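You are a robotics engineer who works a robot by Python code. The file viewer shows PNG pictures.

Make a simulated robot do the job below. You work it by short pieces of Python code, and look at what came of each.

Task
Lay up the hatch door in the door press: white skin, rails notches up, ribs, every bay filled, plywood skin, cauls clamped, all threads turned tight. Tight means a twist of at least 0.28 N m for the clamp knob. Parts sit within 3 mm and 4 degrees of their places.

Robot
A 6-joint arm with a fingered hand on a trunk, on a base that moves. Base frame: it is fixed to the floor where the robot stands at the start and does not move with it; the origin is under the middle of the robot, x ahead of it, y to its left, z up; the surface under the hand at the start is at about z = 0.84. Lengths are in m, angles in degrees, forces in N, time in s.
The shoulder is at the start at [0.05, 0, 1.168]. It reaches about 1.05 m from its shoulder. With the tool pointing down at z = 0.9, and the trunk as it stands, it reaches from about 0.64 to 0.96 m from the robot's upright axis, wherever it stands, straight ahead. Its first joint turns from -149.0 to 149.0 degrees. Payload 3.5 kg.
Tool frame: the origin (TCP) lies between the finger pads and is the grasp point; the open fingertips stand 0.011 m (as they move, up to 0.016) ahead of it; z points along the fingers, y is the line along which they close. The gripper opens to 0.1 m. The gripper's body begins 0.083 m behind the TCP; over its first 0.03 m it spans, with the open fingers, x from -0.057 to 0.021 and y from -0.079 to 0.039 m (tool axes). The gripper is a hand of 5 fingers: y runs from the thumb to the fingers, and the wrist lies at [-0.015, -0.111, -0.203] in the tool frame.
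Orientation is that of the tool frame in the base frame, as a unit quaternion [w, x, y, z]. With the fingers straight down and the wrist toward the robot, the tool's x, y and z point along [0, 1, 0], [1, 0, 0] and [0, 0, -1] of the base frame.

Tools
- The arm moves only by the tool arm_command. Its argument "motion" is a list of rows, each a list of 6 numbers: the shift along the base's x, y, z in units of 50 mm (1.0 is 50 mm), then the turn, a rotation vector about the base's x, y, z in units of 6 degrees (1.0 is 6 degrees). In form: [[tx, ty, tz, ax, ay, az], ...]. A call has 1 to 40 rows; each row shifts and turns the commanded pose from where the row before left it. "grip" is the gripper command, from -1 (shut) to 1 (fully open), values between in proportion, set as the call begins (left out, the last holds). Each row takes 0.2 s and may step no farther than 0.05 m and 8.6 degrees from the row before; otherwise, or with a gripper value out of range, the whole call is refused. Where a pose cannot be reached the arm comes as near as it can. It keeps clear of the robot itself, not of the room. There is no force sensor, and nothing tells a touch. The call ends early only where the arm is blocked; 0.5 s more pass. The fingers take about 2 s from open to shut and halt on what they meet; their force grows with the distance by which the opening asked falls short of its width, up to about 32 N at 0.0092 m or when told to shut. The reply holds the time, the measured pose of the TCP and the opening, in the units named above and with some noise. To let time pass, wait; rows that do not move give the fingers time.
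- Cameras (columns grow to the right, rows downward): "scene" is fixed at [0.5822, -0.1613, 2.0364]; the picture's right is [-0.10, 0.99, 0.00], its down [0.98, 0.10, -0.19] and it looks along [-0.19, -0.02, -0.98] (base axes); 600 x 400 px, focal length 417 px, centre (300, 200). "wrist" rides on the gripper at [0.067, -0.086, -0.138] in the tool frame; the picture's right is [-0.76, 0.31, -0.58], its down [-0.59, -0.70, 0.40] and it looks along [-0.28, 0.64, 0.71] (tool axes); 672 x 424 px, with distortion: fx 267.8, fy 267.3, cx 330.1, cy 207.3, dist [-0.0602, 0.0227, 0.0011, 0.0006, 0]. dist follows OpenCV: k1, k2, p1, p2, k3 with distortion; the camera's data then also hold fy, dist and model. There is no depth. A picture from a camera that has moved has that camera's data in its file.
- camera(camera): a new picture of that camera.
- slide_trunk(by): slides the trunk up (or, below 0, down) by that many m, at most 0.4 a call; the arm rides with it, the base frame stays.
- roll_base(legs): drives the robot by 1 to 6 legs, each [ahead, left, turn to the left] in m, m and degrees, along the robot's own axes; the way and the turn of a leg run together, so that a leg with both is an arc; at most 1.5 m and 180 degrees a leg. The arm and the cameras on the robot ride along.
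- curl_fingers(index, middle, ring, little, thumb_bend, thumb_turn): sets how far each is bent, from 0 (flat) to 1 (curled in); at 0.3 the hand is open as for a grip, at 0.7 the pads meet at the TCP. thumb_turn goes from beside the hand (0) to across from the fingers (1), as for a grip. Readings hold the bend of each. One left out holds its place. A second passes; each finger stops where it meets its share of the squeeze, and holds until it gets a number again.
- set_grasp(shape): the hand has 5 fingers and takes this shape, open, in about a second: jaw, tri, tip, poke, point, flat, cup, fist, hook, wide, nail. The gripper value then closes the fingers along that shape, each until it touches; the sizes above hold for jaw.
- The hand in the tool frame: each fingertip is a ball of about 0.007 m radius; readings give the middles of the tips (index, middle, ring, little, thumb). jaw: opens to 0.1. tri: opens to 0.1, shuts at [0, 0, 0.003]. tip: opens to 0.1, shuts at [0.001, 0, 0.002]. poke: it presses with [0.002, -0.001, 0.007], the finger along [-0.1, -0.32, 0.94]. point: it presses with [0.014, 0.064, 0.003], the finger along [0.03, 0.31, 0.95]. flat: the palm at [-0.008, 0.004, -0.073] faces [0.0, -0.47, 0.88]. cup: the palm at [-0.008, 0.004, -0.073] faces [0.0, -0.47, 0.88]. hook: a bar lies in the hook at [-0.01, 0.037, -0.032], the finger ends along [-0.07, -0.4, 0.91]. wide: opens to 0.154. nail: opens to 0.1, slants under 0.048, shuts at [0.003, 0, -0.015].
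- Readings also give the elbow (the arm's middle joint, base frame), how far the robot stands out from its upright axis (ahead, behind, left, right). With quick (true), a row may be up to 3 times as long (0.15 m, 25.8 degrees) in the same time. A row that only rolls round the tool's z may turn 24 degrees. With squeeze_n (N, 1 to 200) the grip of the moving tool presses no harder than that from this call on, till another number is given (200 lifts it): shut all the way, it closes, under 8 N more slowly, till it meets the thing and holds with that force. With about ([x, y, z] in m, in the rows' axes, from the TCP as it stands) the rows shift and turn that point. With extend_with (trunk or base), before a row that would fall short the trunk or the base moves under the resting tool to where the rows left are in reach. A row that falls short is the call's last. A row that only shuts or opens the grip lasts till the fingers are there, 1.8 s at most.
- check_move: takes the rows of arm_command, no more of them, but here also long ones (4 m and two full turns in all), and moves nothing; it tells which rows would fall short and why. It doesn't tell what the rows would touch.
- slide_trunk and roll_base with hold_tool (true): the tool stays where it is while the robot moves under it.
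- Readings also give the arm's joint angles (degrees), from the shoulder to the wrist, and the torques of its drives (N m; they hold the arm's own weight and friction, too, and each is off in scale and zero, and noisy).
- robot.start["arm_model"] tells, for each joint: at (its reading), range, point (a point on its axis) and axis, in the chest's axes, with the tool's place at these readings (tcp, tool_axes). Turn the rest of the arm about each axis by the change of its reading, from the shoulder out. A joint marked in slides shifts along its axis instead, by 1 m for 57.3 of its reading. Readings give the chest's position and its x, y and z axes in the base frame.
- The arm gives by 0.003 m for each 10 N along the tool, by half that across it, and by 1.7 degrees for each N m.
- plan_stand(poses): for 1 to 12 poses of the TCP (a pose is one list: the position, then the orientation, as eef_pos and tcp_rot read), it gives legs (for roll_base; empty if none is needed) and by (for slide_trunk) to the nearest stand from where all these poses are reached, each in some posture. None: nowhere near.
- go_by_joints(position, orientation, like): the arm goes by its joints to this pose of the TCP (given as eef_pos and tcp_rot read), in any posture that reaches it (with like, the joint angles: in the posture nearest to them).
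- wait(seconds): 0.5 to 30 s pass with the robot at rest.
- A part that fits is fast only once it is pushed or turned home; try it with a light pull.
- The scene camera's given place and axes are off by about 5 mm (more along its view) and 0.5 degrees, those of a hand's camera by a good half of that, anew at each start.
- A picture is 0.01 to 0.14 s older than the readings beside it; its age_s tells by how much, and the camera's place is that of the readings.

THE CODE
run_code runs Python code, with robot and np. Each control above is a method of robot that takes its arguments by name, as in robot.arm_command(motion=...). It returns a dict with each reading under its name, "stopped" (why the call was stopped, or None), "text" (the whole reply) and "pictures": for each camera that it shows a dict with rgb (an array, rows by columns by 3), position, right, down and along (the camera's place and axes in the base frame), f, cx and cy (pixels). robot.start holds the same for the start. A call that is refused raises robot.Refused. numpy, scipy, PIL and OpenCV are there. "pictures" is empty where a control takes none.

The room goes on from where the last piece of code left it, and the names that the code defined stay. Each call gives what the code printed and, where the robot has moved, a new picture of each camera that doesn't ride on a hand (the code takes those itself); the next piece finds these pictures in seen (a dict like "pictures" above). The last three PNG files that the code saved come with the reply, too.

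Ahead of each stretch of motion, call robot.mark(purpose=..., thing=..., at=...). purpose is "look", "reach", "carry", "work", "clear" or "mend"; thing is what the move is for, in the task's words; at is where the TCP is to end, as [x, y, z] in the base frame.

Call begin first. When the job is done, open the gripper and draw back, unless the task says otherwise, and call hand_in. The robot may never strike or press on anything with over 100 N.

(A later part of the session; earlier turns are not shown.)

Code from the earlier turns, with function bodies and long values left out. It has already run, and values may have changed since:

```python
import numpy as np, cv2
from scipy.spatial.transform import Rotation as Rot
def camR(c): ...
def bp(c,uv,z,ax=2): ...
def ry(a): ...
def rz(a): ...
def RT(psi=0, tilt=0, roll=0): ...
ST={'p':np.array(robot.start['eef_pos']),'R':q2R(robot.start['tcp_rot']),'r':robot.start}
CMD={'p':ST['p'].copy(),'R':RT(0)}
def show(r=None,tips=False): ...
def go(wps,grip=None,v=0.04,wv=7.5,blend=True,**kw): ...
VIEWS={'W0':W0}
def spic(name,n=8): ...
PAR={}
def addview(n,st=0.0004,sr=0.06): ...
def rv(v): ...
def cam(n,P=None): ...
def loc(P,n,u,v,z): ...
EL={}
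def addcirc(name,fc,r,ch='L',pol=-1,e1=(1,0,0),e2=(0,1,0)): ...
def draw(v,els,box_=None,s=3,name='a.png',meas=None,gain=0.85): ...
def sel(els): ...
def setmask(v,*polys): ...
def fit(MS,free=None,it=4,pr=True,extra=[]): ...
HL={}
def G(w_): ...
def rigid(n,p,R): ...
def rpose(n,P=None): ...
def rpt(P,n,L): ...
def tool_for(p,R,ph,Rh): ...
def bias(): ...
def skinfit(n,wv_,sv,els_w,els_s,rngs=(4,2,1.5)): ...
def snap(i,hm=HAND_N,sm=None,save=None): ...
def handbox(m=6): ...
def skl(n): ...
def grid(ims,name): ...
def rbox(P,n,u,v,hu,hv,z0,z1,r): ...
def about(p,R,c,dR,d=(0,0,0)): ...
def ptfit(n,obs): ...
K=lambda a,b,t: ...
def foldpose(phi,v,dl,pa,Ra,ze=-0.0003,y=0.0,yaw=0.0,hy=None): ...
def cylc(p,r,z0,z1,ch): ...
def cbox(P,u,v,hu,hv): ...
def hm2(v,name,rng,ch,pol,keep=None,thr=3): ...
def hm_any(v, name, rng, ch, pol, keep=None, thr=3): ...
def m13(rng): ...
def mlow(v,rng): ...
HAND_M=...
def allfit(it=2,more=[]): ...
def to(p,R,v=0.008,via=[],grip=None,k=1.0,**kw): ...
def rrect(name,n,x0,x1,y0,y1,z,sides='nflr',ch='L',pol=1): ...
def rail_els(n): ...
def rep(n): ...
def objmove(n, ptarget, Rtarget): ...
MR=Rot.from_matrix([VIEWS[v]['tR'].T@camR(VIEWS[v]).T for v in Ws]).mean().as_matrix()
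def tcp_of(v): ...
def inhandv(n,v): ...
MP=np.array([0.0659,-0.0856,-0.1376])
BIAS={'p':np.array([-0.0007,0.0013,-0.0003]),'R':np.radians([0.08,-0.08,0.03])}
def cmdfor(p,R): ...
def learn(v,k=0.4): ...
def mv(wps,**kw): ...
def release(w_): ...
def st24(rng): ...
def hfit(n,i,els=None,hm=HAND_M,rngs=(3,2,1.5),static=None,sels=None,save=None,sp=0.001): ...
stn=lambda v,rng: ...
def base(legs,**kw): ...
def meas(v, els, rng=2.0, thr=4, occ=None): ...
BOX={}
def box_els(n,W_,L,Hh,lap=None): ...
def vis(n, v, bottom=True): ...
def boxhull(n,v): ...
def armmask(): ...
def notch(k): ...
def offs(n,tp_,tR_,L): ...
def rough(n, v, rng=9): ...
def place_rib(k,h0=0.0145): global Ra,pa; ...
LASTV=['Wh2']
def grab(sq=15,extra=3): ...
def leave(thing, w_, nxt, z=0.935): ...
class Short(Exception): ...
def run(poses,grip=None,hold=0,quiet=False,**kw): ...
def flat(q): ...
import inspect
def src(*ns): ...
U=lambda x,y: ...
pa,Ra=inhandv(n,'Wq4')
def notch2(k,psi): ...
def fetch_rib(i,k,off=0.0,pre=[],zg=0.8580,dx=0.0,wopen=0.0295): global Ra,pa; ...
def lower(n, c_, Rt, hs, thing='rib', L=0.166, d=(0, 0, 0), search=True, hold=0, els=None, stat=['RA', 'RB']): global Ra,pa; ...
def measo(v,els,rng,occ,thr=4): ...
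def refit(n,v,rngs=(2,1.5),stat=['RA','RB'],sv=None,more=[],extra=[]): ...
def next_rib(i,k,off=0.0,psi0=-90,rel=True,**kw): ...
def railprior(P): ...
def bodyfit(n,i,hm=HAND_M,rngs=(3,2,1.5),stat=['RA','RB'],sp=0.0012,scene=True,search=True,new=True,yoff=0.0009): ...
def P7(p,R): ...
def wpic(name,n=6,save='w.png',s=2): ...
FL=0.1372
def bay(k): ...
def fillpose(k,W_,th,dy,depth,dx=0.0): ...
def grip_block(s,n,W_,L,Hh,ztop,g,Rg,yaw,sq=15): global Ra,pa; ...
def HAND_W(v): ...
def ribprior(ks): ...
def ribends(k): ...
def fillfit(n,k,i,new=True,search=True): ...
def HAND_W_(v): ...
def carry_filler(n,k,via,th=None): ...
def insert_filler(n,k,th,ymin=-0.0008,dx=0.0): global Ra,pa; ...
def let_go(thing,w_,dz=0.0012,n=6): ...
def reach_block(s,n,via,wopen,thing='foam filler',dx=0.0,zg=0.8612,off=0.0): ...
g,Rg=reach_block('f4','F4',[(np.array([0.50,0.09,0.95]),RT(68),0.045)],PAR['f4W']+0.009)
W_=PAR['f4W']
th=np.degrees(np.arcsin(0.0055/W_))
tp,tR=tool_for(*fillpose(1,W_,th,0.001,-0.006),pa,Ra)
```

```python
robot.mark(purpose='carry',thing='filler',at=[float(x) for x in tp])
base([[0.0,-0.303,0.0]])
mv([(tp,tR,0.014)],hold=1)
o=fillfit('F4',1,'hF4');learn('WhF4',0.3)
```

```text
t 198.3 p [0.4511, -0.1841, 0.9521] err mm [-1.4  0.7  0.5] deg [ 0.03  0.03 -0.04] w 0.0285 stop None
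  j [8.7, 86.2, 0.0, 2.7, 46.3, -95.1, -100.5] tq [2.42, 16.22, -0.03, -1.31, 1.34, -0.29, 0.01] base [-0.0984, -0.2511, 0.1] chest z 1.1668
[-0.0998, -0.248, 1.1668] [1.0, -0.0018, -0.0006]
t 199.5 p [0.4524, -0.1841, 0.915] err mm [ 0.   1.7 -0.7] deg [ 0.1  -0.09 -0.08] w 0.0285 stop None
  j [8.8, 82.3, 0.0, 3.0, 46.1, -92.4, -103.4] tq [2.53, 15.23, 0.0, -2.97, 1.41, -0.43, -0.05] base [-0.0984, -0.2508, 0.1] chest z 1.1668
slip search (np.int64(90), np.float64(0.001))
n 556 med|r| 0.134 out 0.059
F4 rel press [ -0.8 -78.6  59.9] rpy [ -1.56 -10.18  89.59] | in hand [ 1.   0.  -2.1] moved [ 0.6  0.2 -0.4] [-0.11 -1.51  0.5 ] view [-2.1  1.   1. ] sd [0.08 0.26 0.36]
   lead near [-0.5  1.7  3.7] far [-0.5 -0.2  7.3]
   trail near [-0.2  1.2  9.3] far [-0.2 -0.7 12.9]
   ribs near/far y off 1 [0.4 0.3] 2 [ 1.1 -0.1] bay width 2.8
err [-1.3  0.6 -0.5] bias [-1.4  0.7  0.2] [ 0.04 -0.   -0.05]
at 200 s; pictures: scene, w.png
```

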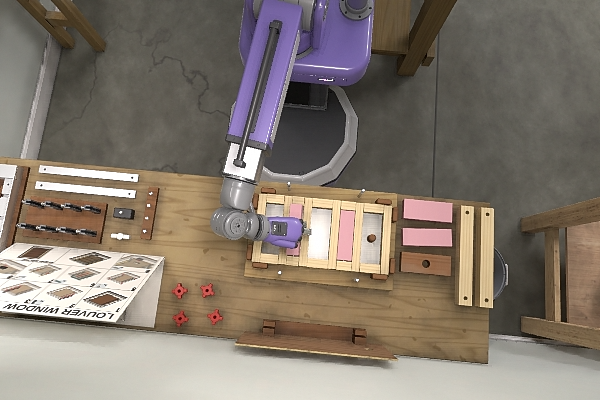

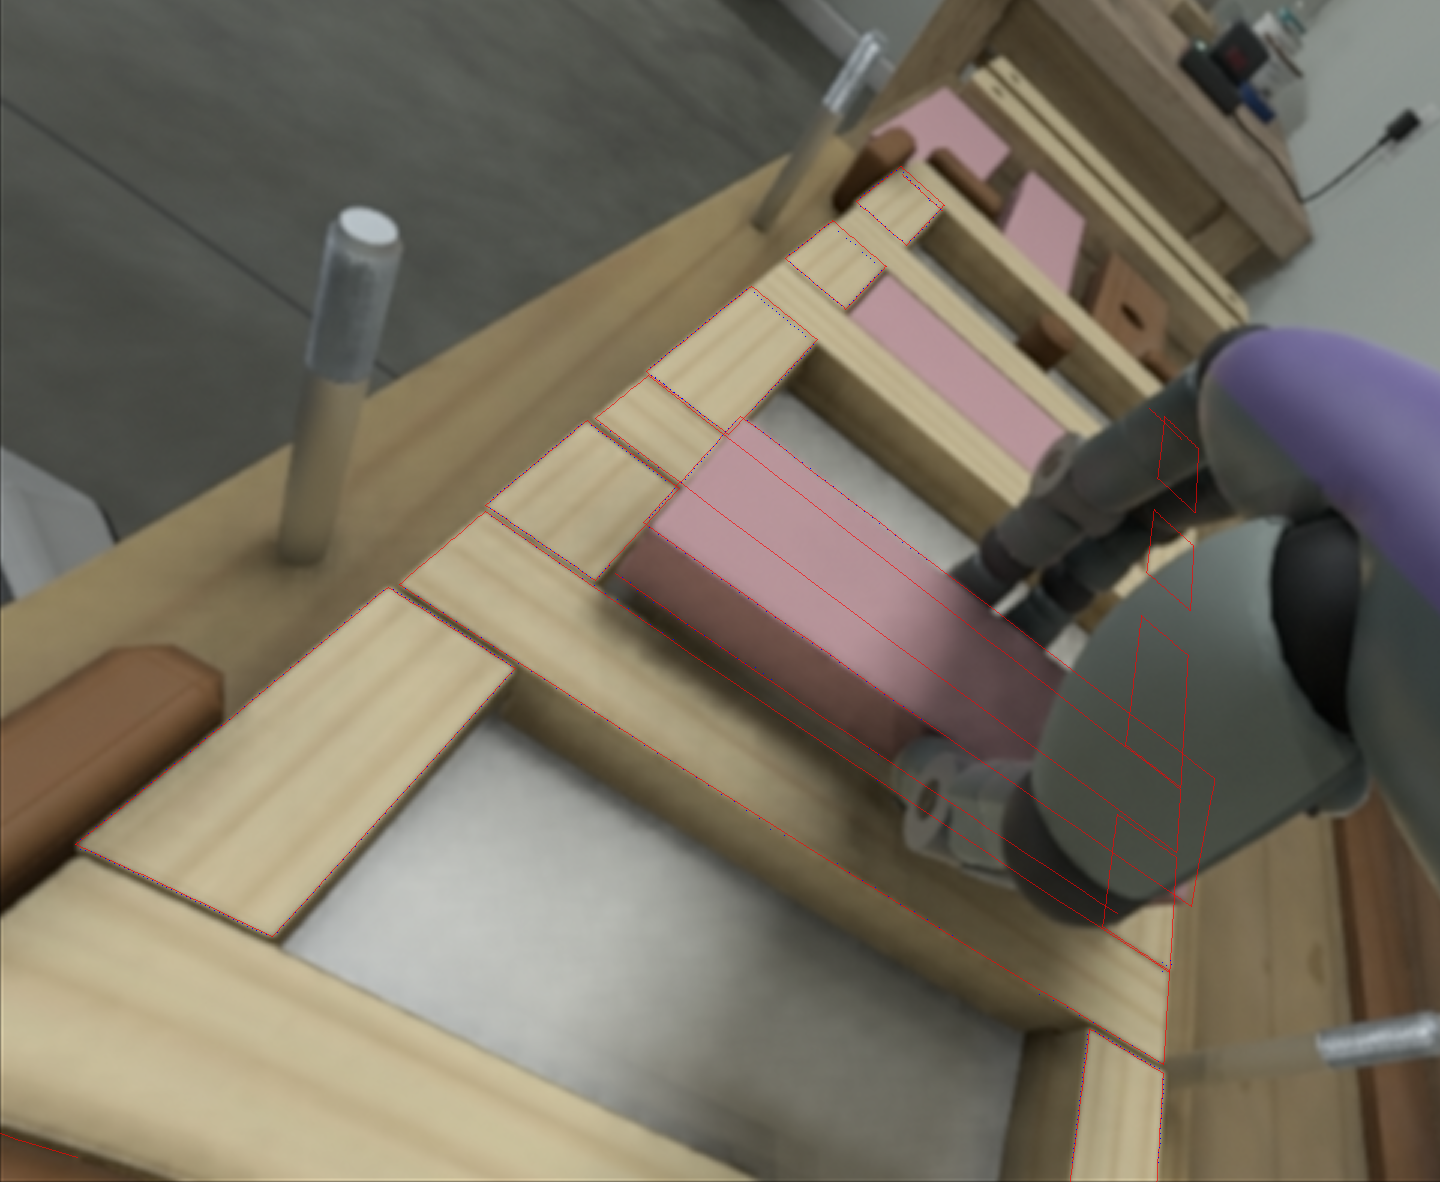

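```python
STAT=[e for e in sel(['RA','RB']) if '.b' in e]
TIGHT={'p':[0.002,0.002,0.005],'r':2.5}
def bodyfit(n,i,hm=HAND_M,rngs=(3,2,1.5),stat=None,sp=0.0012,scene=True,search=True,new=True,yoff=0.0003):
    v='W%s'%i;sv='S%s'%i;stat=stat or STAT
    if new:
        if v not in VIEWS or not np.array_equal(VIEWS[v]['cp'],CMD['p']): wpic(v,save=None)
        addview(v,sp,0.1);setmask(v,hm,[(420,270),(470,270),(470,310),(420,310)])
        spic(sv);setmask(sv,*armmask())
        t0,tR=tcp_of(v);tp=0.4*t0+0.6*(CMD['p']+BIAS['p']);rigid(n,tp+tR@pa,tR@Ra)
        for k in range(3): PAR[v+'_t%d'%k]=(tp-t0)[k]
        if search: print('slip search',rough(n,v))
    T=np.array(VIEWS[v]['rd']['fingertips']);pin=(T[:2].mean(0)+T[4])/2+[0,yoff,0]
    def inh_prior(P):
        c=VIEWS[v];g=lambda k:np.array([P[v+k+str(j)] for j in range(3)])
        R=rv(g('_r'))@camR(c).T@MR.T;t=c['position']+g('_t')-R@MP;p,Rn=rpose(n,P)
        ax=0 if abs((R.T@Rn)[1,0])>0.7 else 1
        return np.r_[(R.T@(p-t)-pa)/TIGHT['p'],Rot.from_matrix(R.T@Rn@Ra.T).as_rotvec()/np.radians(TIGHT['r']),(Rn.T@(t+R@pin-p))[ax]/0.00025]
    return refit(n,v,rngs,stat,sv if scene else None,extra=[inh_prior])
TIGHT={'p':[0.001,0.001,0.001],'r':0.25}
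o=fillfit('F4',1,'hF4',new=False)
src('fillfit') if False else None
def insert_filler(n,k,th,ymin=-0.0008,dx=0.0):
    global pa,Ra
    pa,Ra=inhandv(n,LASTV[0]);W_=BOX[n][0]
    T=np.array(ST['r']['fingertips'])[[0,1,4]];low=max((Ra.T@(t-pa))[2]*-1 for t in T)+0.007;dmax=0.024-low-0.002
    print('dmax',round(dmax*1e3,1))
    S=[(th,0.0015,-0.002,0.004),(th,0.0012,0.0028,0.003),(0.85*th,ymin,0.0038,0.0012),(0.5*th,ymin-0.0002,0.0058,0.002),(0,0,dmax,0.003)]
    w=[objmove(n,*fillpose(k,W_,a_,b_,c,dx))+(sp,) for a_,b_,c,sp in S]
    robot.mark(purpose='carry',thing='filler',at=[float(x) for x in w[-1][0]])
    go(w,wv=15,hold=0)
    return fillfit(n,k,'i'+n)
o=insert_filler('F4',1,th,ymin=-0.0005)
```

```text
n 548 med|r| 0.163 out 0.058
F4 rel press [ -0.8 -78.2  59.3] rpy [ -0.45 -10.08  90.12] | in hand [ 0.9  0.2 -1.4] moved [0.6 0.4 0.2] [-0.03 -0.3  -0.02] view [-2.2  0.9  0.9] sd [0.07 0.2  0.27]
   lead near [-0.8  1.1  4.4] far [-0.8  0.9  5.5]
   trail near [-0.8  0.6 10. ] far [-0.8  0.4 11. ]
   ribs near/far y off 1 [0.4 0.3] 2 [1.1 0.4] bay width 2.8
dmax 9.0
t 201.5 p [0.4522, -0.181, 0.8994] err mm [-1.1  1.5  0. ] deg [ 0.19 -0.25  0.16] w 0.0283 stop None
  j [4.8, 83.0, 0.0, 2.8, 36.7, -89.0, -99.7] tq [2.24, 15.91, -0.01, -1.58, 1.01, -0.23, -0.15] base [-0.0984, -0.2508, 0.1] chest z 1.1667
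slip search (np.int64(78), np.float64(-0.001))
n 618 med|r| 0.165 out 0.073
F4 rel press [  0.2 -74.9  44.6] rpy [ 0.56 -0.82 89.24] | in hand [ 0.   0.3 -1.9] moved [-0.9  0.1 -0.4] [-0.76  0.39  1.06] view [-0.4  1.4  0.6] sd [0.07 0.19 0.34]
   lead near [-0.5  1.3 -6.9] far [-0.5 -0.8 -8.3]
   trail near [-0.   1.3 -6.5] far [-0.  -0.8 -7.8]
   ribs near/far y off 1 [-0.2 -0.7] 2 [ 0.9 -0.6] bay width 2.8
at 201 s; pictures: scene, w.png
```

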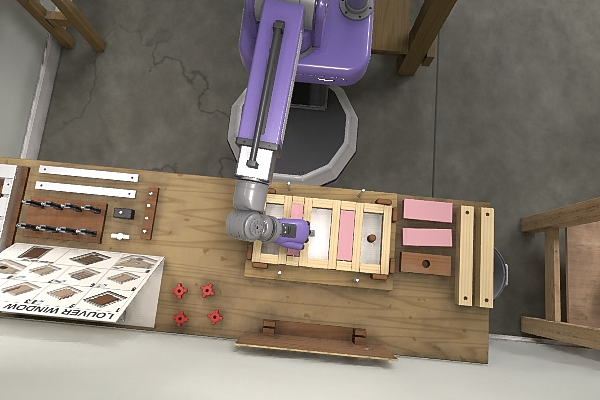

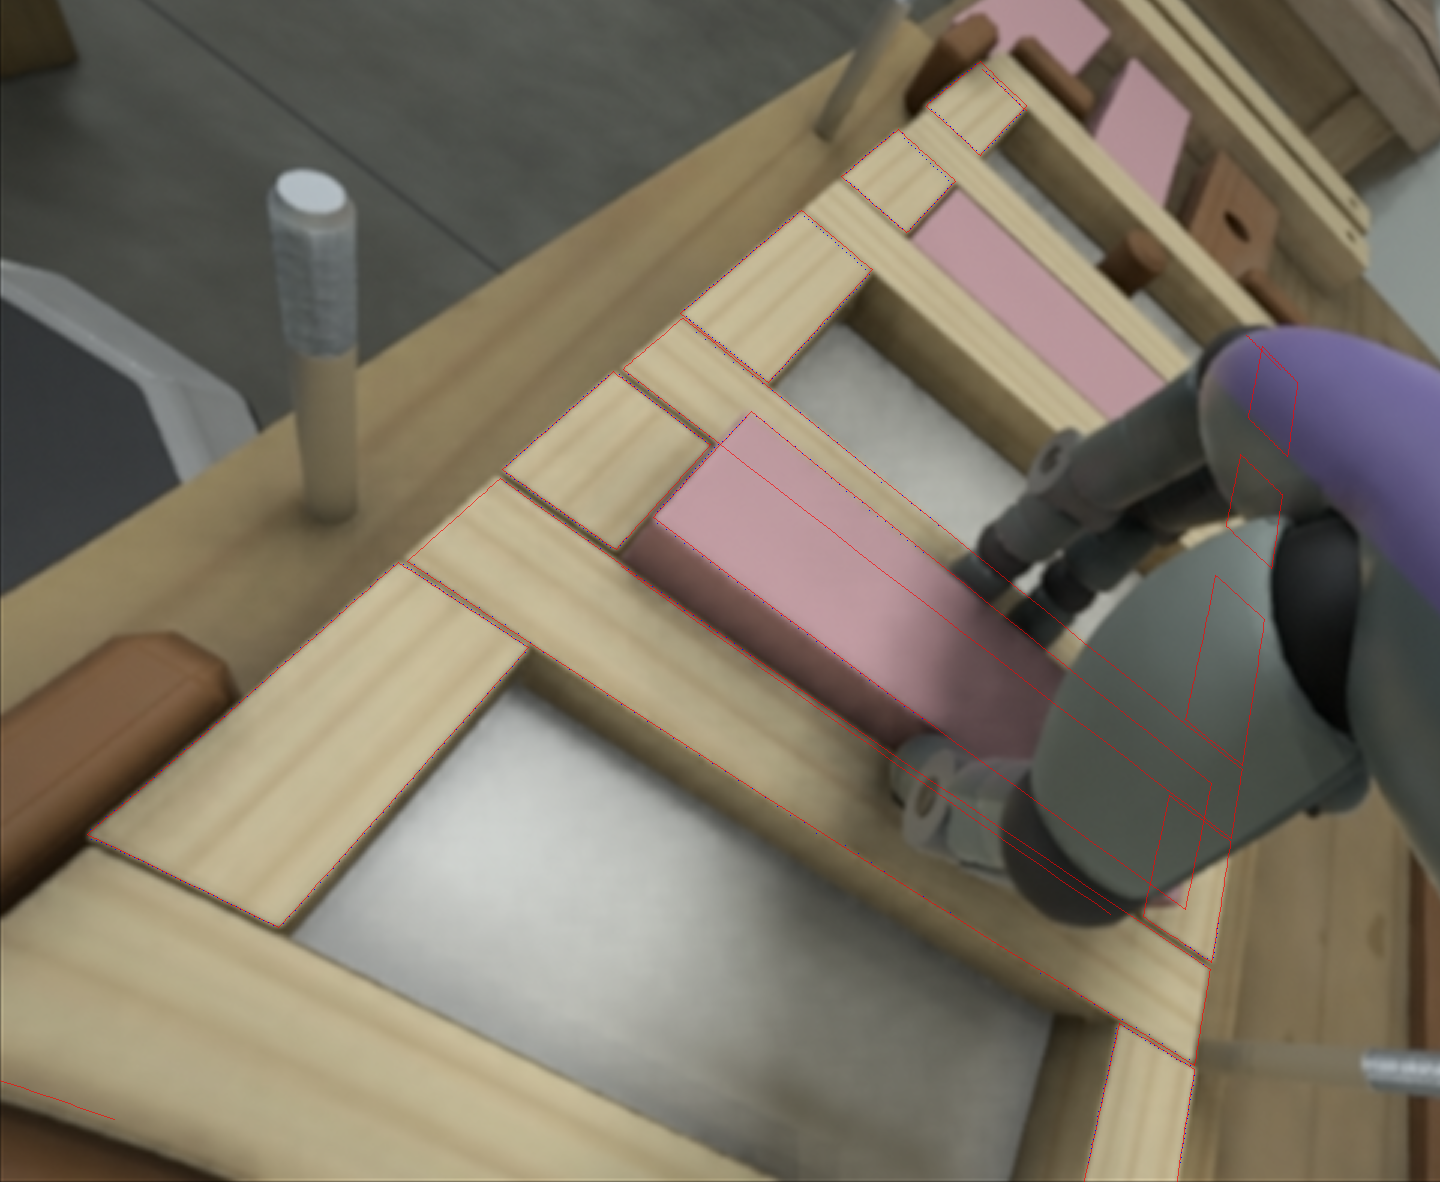

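```python
let_go('filler',0.039,dz=0.0005)
wpic('WrF4',save='b.png',s=1)
g,Rg=reach_block('lock','LK',[(np.array([0.475,-0.03,0.955]),RT(78),0.047),(np.array([0.492,0.09,0.945]),RT(38),0.047)],PAR['lockW']+0.0075,thing='lock block',dx=0.001,zg=0.8612)
```

```text
t 203.8 w 0.04 [0.55, 0.54, 0.93, 0.96, 0.54, 1.0]
t 207.8 p [0.5055, 0.1863, 0.8601] err mm [-2.1  1.7 -0.9] deg [-0.45 -0.16  0.13] w 0.0601 stop None
  j [-43.4, 80.4, 0.0, 7.9, -30.2, -55.6, 54.9] tq [2.41, 18.93, -0.09, -3.54, -0.52, 0.64, -0.01] base [-0.0984, -0.2508, 0.1] chest z 1.1675
grab t 209.7 w 0.048 tips [[0.0078, 0.0299, 0.0045], [-0.0093, 0.0301, 0.0037], [0.0002, -0.0341, 0.003]] bend [0.51, 0.51, 1.0, 1.0, 0.5, 1.0]
in hand [-0.2 -1.5 -2. ] [-0.01 -0.55 -0.67] expected [-0.  -1.5 -1.1]
at 210 s; pictures: scene, b.png, a.png
```

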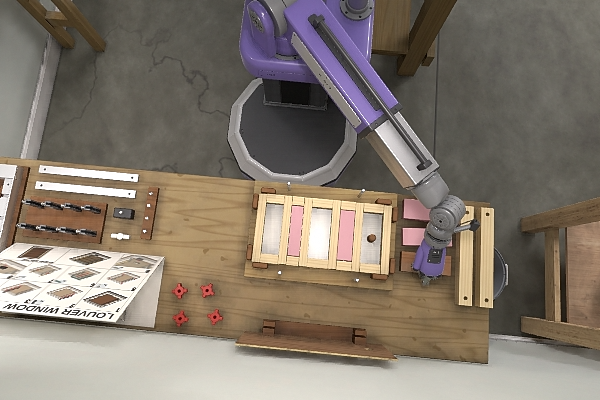

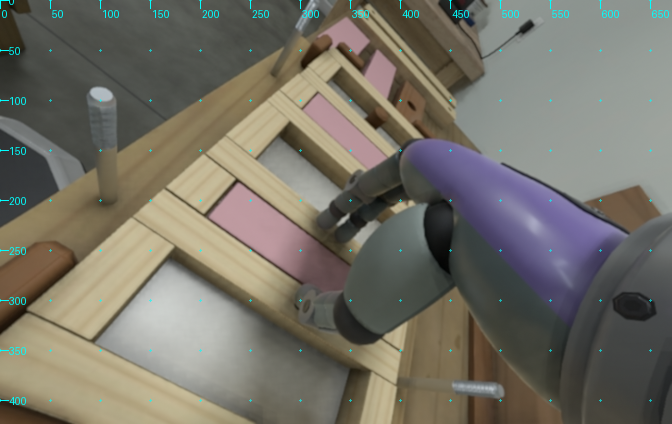

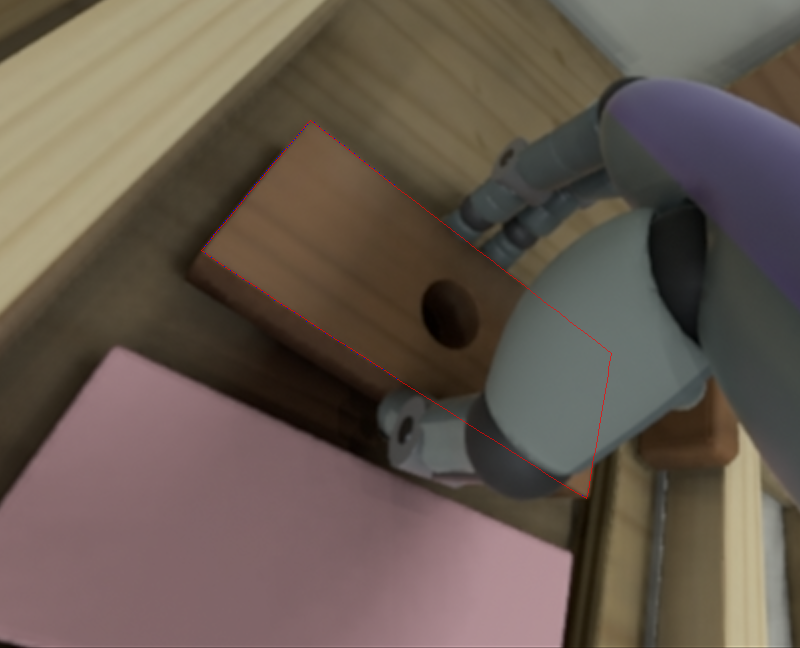

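```python
addcirc('LK.t.h',lambda P:rpt(P,'LK',(0,0,0)),'lockR') if False else None
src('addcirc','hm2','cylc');print({k:v for k,v in PAR.items() if 'peg' in k or k in('PRx','PRy')}); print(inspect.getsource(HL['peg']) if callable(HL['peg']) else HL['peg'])
```

```text
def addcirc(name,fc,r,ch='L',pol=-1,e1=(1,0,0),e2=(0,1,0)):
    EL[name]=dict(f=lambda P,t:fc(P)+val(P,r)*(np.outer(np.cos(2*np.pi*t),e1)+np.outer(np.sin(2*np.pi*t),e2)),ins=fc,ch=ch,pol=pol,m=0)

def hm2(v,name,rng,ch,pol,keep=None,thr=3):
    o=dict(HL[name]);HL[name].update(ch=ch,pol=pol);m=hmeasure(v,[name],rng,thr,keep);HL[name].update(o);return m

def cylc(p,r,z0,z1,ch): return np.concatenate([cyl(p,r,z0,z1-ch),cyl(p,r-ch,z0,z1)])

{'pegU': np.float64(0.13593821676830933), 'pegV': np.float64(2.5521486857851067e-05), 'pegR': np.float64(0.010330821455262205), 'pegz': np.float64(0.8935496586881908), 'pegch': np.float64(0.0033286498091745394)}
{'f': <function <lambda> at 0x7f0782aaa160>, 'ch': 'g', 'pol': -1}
at 210 s; pictures: none, as the robot has not moved
```

```python
v='Wr5';setmask(v,HAND_M)
for rng in(3,2,1.5): m=measo(v,STAT,rng,[]);fit(m,[v+'_*'],pr=False)
o_={k:PAR[k] for k in('pegU','pegV')}
for rng in(3,2): mp=hm2(v,'peg',rng,HL['peg']['ch'],-1);fit(mp,['pegU','pegV'])
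print({k:round((PAR[k]-o_[k])*1e3,2) for k in o_});pegxy=HL['peg']['f'](PAR).mean(0);print(pegxy,bay(4)[0])
for k in o_: PAR[k]=o_[k]
EL['LK.t.h']=dict(f=lambda P,t:rpt(P,'LK',np.c_[P['lockR']*np.cos(2*np.pi*t),P['lockR']*np.sin(2*np.pi*t),0*t]),ins=lambda P:rpt(P,'LK',(0,0,0)),ch='L',pol=-1,m=0)
W_=PAR['lockW'];th=3.0
tp,tR=tool_for(*fillpose(4,W_,th,0.0,-0.0125),pa,Ra)
robot.mark(purpose='carry',thing='lock block',at=[float(x) for x in tp])
mv([(g+[0,0,0.018],Rg,0.01),(np.array([0.497,0.17,0.935]),RT(12),0.03),(tp+[0.005,0.012,0.024],tR,0.04),(tp,tR,0.012)],wv=8.3,hold=1)
TIGHT={'p':[0.001,0.001,0.002],'r':0.6}
o=fillfit('LK',4,'hLK');learn('WhLK',0.3)
```

```text
n 70 med|r| 0.130 out 0.114
n 70 med|r| 0.122 out 0.114
{'pegU': np.float64(0.41), 'pegV': np.float64(-0.06)}
[0.45039757 0.02906587 0.87463487] [0.45055054 0.02875899 0.88537191]
t 213.3 p [0.4495, 0.0299, 0.9223] err mm [-2.2  1.5  1.2] deg [ 0.11  0.12 -0.15] w 0.0476 stop None
  j [-17.1, 84.9, 0.0, 3.5, 39.2, -75.8, -80.6] tq [1.7, 17.35, 0.16, -1.66, 1.34, 0.15, 0.05] base [-0.0984, -0.2508, 0.1] chest z 1.1674
slip search (np.int64(187), np.float64(0.002))
n 489 med|r| 0.123 out 0.002
LK rel press [ -2.4 134.9  66.2] rpy [-1.26 -3.25 91.02] | in hand [ 0.2 -1.5 -1.7] moved [ 0.3 -0.   0.3] [ 0.08 -1.55 -0.99] view [-1.2 -0.1 -0. ] sd [0.08 0.12 0.19]
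   lead near [-1.5 -0.7 11.2] far [-1.6  1.2 14.2]
   trail near [-2.4 -0.8 14.2] far [-2.4  1.1 17.2]
   ribs near/far y off 4 [ 0.1 -0.2] 5 [1.2 0.4] bay width 2.8
err [-3.1  1.   0.9] bias [-1.9  0.8  0.4] [ 0.13  0.1  -0.08]
at 213 s; pictures: scene, w.png
```

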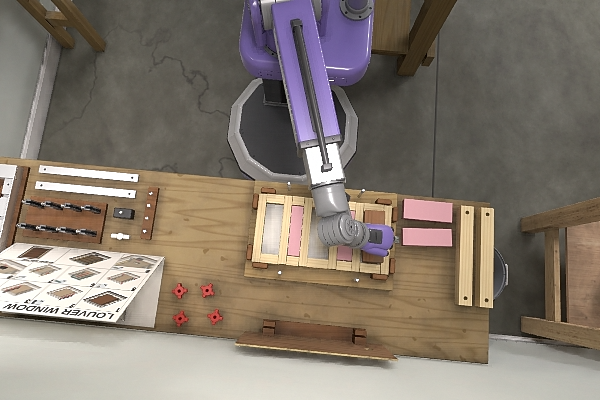

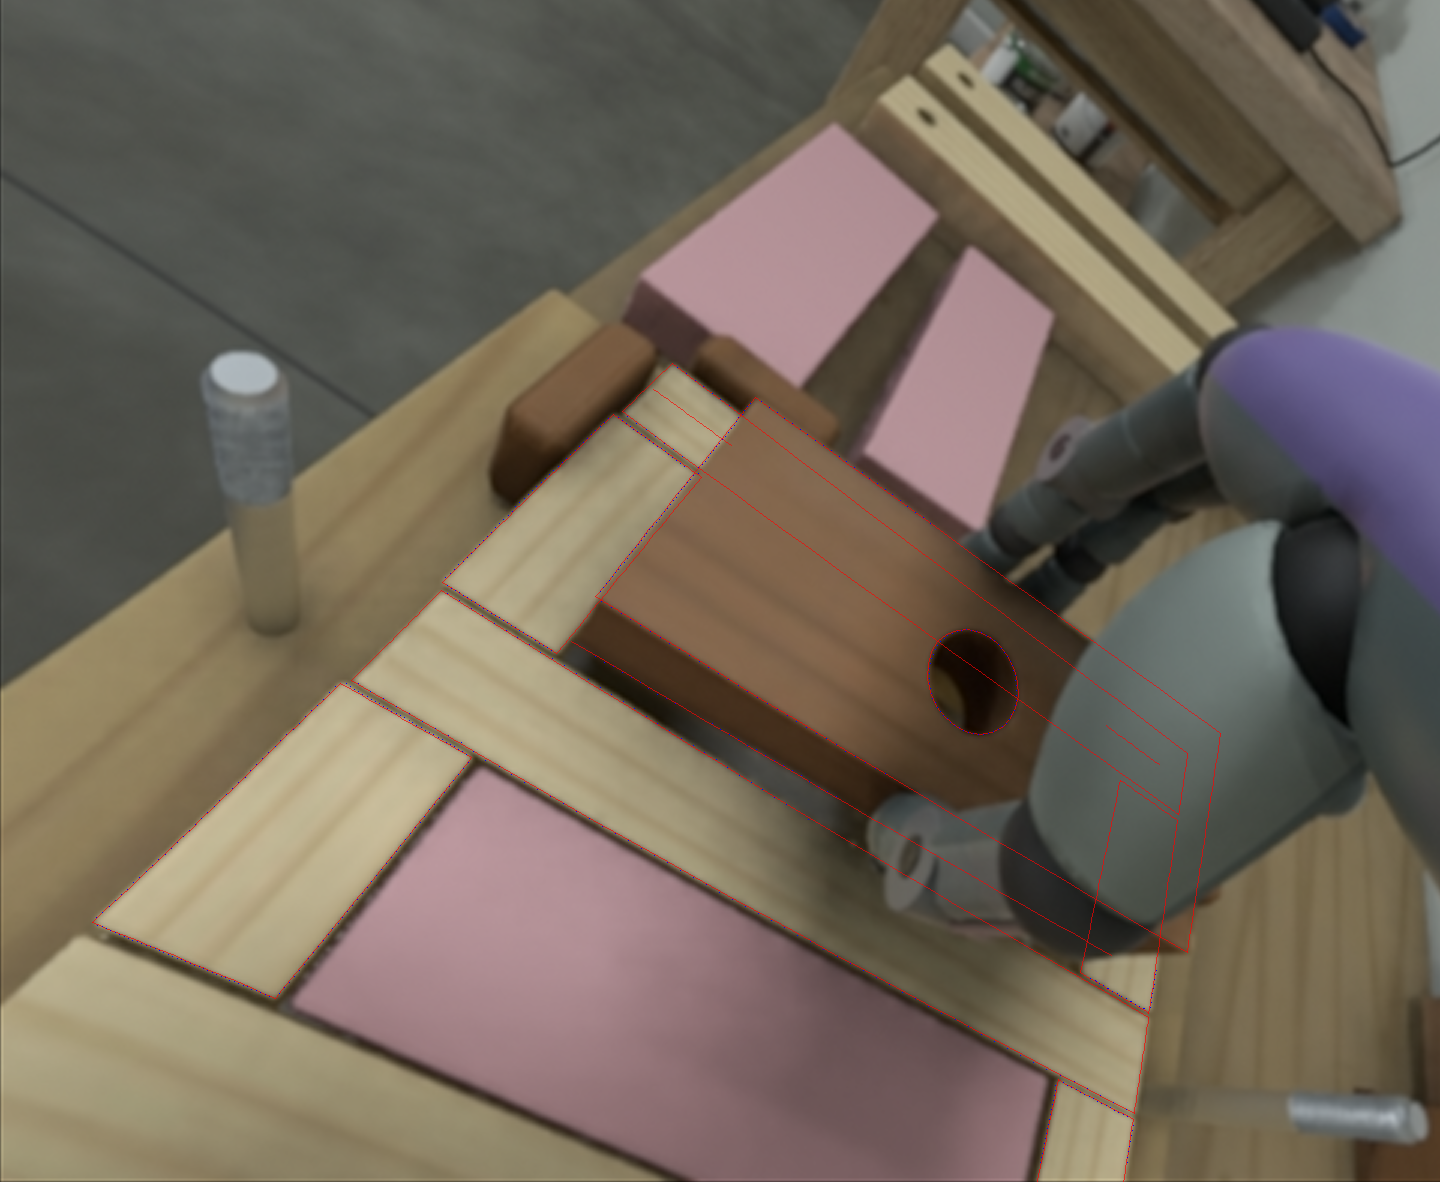

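```python
n='LK';pa,Ra=inhandv(n,LASTV[0])
w=[objmove(n,*fillpose(4,W_,a_,b_,c))+(sp,) for a_,b_,c,sp in[(3,0.0005,-0.0105,0.002),(3,0.0005,-0.0015,0.003)]]
robot.mark(purpose='carry',thing='lock block',at=[float(x) for x in w[-1][0]])
go(w,wv=15);o=fillfit(n,4,'jLK')
```

```text
t 215.0 p [0.4515, 0.0312, 0.9088] err mm [-2.6  2.5 -0.9] deg [ 0.26 -0.31  0.01] w 0.0471 stop None
  j [-17.0, 83.7, 0.0, 3.9, 39.2, -75.2, -80.3] tq [2.98, 17.87, 0.08, -1.69, 1.11, 0.4, -0.13] base [-0.0984, -0.2508, 0.1] chest z 1.1674
slip search (np.int64(205), np.float64(-0.001))
n 526 med|r| 0.134 out 0.002
LK rel press [  1.2 135.2  54.4] rpy [ 1.84 -2.81 90.5 ] | in hand [-0.1 -1.5 -1.9] moved [-0.3  0.1 -0.2] [ 0.22  2.3  -0.32] view [-0.8  0.1  0.1] sd [0.07 0.12 0.19]
   lead near [ 0.5 -0.2  3.3] far [ 0.5  0.9 -1.1]
   trail near [ 0.2 -0.2  5.9] far [0.1 0.9 1.5]
   ribs near/far y off 4 [ 0.1 -0.5] 5 [1.2 0.8] bay width 2.8
at 215 s; pictures: scene, w.png
```

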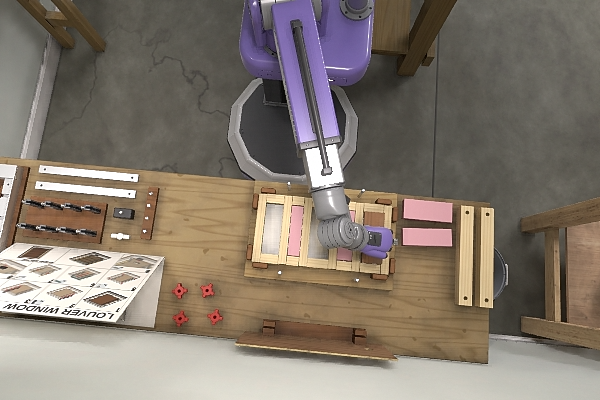

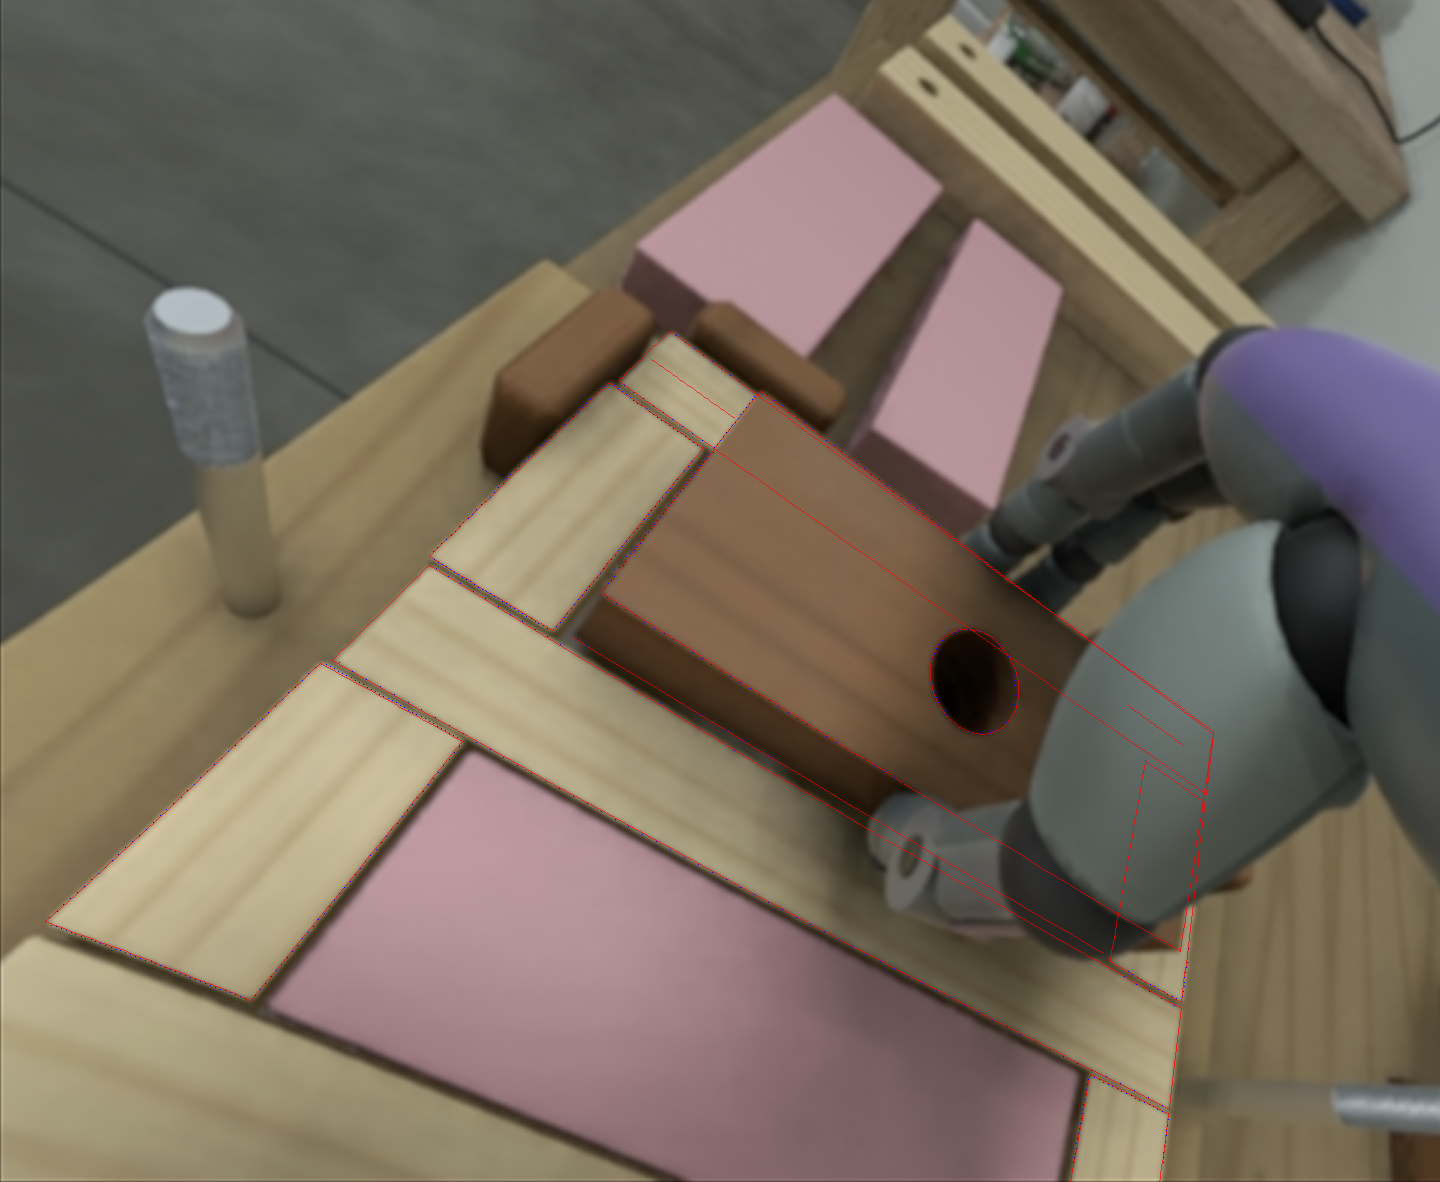

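```python
pa,Ra=inhandv(n,LASTV[0])
def fp2(k,W_,th,dy,depth,pitch=0,dx=0,yaw=0):
    p,R=fillpose(k,W_,th,dy,depth,dx);return p,rz(yaw)@ry(pitch)@R
w=[objmove(n,*fp2(4,W_,a_,b_,c,pt,0.0002,0.15))+(sp,) for a_,b_,c,pt,sp in[(2.7,0.0003,0.0008,0.8,0.002),(1.6,0.0001,0.004,0.5,0.002),(0,0.0002,0.008,0.4,0.003)]]
robot.mark(purpose='carry',thing='lock block',at=[float(x) for x in w[-1][0]])
go(w,wv=15);o=fillfit(n,4,'iLK')
```

```text
t 216.5 p [0.4515, 0.0289, 0.8994] err mm [-1.7 -0.7  0. ] deg [ 0.31  0.01 -0.06] w 0.0474 stop None
  j [-18.0, 83.3, 0.0, 3.8, 36.2, -73.5, -79.4] tq [3.77, 16.14, 0.1, -2.39, 0.69, 0.02, -0.11] base [-0.0984, -0.2508, 0.1] chest z 1.1674
slip search (np.int64(154), np.float64(-0.003))
n 550 med|r| 0.127 out 0.0
LK rel press [  0.2 136.4  44.2] rpy [ 0.72 -0.8  89.4 ] | in hand [ 0.4  0.  -1.5] moved [0.5 1.5 0.5] [-0.81 -0.06  0.88] view [0.2 0.9 0.8] sd [0.06 0.11 0.19]
   lead near [-0.6  1.5 -7.3] far [-0.6 -0.2 -9.1]
   trail near [ 0.1  1.5 -6.6] far [ 0.1 -0.2 -8.3]
   ribs near/far y off 4 [-0.  -0.5] 5 [1.2 0.3] bay width 2.8
at 217 s; pictures: scene, w.png
```

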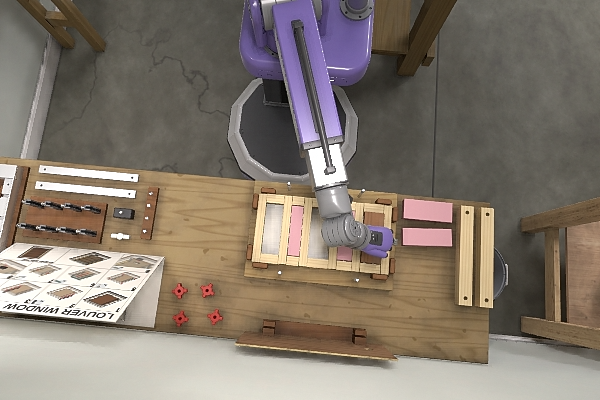

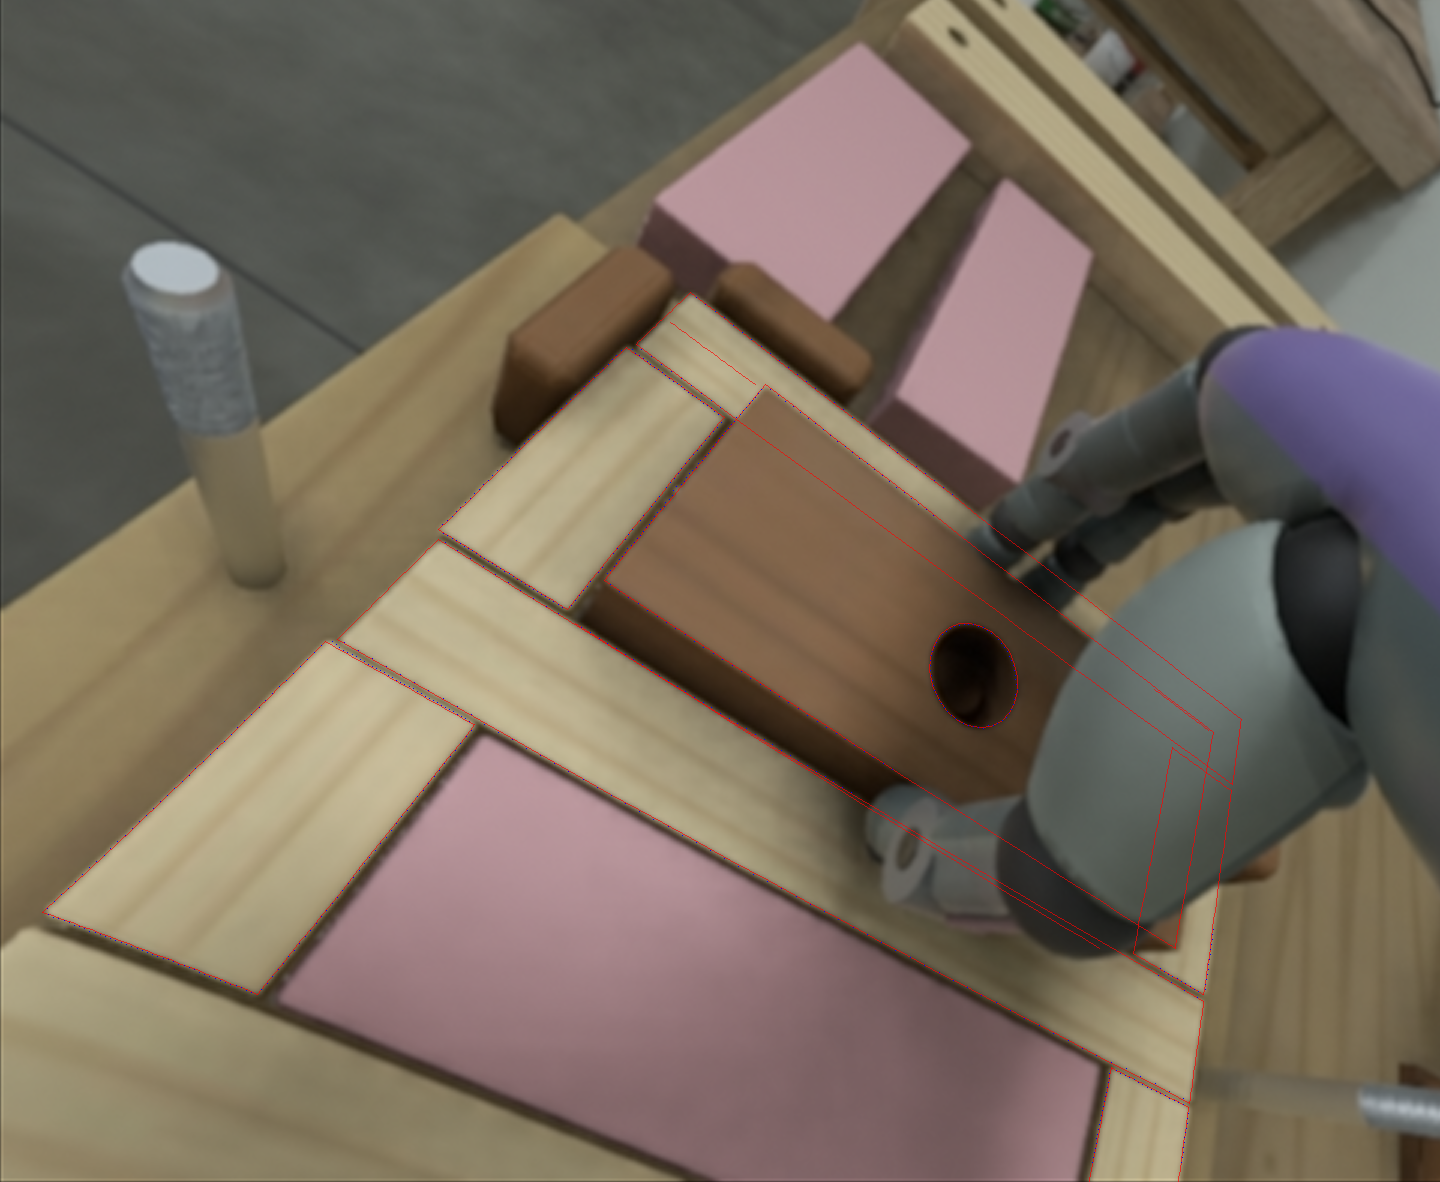

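```python
let_go('lock block',0.061,dz=0.001)
wpic('WrLK',save='w.png');spic('SrLK');setmask('SrLK',*armmask())
old={k:PAR[k] for s in('f1','f2') for k in(s+'x',s+'y',s+'a')}
for rng in(2,1.5): m=meas('SrLK',['f1','f2'],rng);fit(m,list(old))
print({k:round((PAR[k]-old[k])*1e3,2) for k in old});draw('SrLK',['f1','f2'],(390,185,470,260),10,'s.png',meas=m)
```

```text
t 218.4 w 0.0604 [0.46, 0.46, 0.94, 0.96, 0.46, 1.0]
n 158 med|r| 0.118 out 0.0
n 158 med|r| 0.137 out 0.0
{'f1x': np.float64(0.01), 'f1y': np.float64(-0.17), 'f1a': np.float64(2.11), 'f2x': np.float64(-0.62), 'f2y': np.float64(0.22), 'f2a': np.float64(-7.52)}
at 218 s; pictures: scene, w.png, s.png
```

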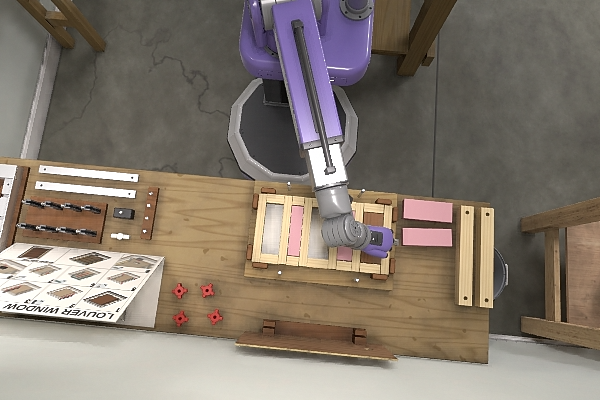

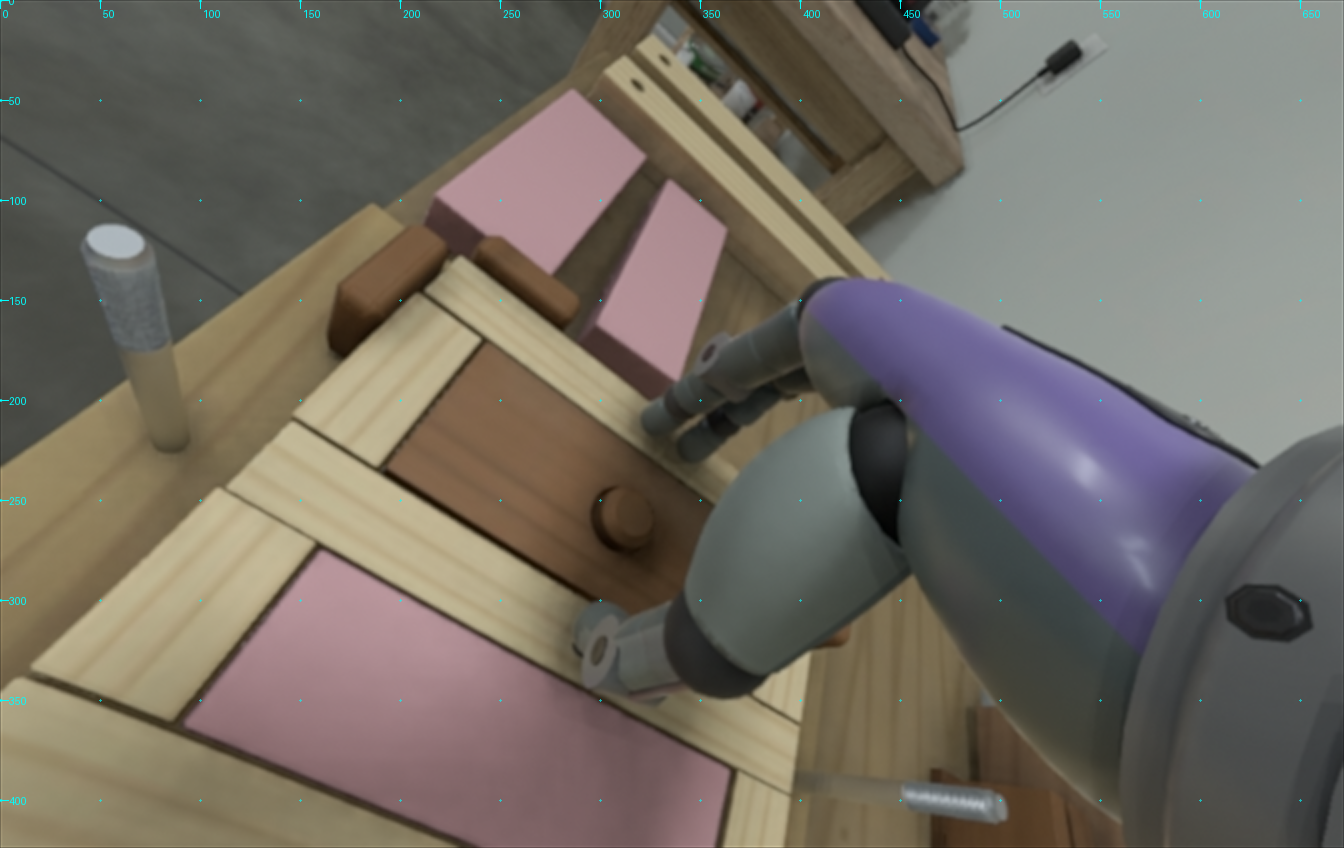

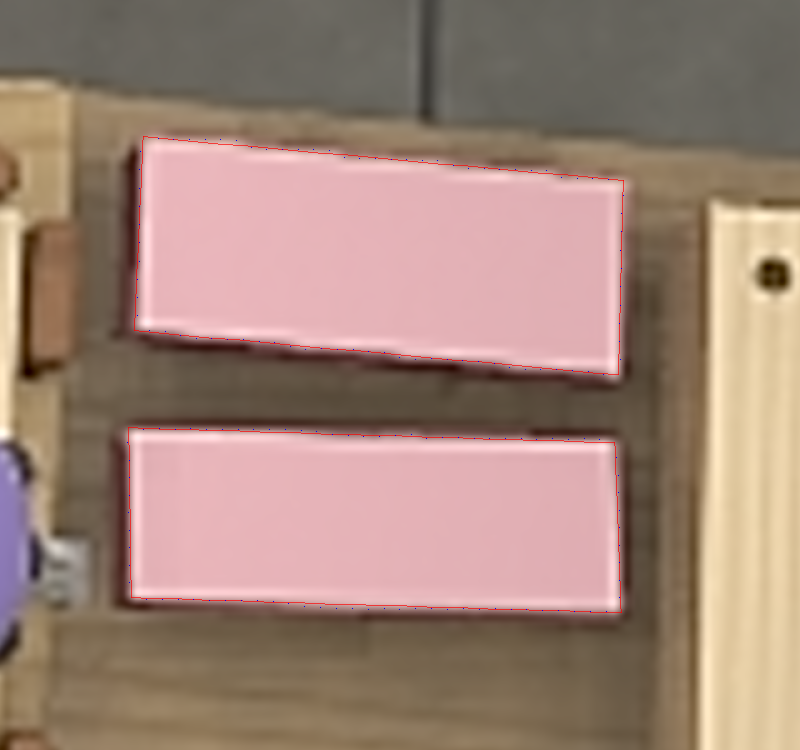

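```python
g,Rg=reach_block('f2','F2',[(np.array([0.452,0.10,0.945]),RT(52),0.04)],PAR['f2W']+0.0075,dx=0.0008)
TIGHT={'p':[0.001,0.001,0.001],'r':0.35}
th=carry_filler('F2',0,[(g+[0,0,0.02],Rg,0.012),(np.array([0.437,0.165,0.935]),RT(18),0.035),(np.array([0.455,0.04,0.95]),RT(80),0.045)])
```

```text
t 221.9 p [0.4318, 0.1861, 0.8615] err mm [-1.6  0.6  0.7] deg [-0.18 -0.07 -0.  ] w 0.0556 stop None
  j [-48.0, 79.5, 0.0, 4.8, -31.0, -55.2, 56.4] tq [2.65, 17.41, 0.05, -3.6, -0.43, 0.56, -0.09] base [-0.0984, -0.2508, 0.1] chest z 1.1665
grab t 224.0 w 0.0433 tips [[0.0085, 0.0289, 0.0035], [-0.0082, 0.027, 0.0043], [0.0005, -0.0315, 0.0033]] bend [0.54, 0.54, 1.0, 1.0, 0.53, 1.0]
in hand [-0.1 -1.6 -1.6] [ 0.3  -0.01 -0.58] expected [ 0.  -1.3 -1.1]
t 229.5 p [0.4514, -0.2474, 0.9152] err mm [-1.  -0.1 -1.1] deg [-0.2   0.12 -0.3 ] w 0.0411 stop None
  j [14.4, 83.2, 0.0, 3.3, 42.4, -95.1, -105.9] tq [2.56, 15.86, -0.09, -2.39, 1.38, -0.48, -0.04] base [-0.0984, -0.2508, 0.1] chest z 1.1669
slip search (np.int64(88), np.float64(0.003))
n 425 med|r| 0.176 out 0.094
F2 rel press [   1.5 -142.9   60.7] rpy [-0.43 -7.15 91.21] | in hand [-0.8 -1.6 -2.1] moved [-0.7 -0.  -0.5] [-0.36 -0.54 -1.3 ] view [-1.2  1.   0.9] sd [0.09 0.28 0.52]
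   lead near [ 1.8 -2.1  5.4] far [1.8 0.4 6.4]
   trail near [ 0.9 -2.5 11.3] far [ 0.9 -0.  12.4]
   ribs near/far y off 0 [0.  0.2] 1 [-1.2 -1.1] bay width 3.0
err [-1.3 -0.7 -0.4] bias [-1.7  0.3  0.2] [ 0.    0.18 -0.14]
at 230 s; pictures: scene, a.png, w.png
```

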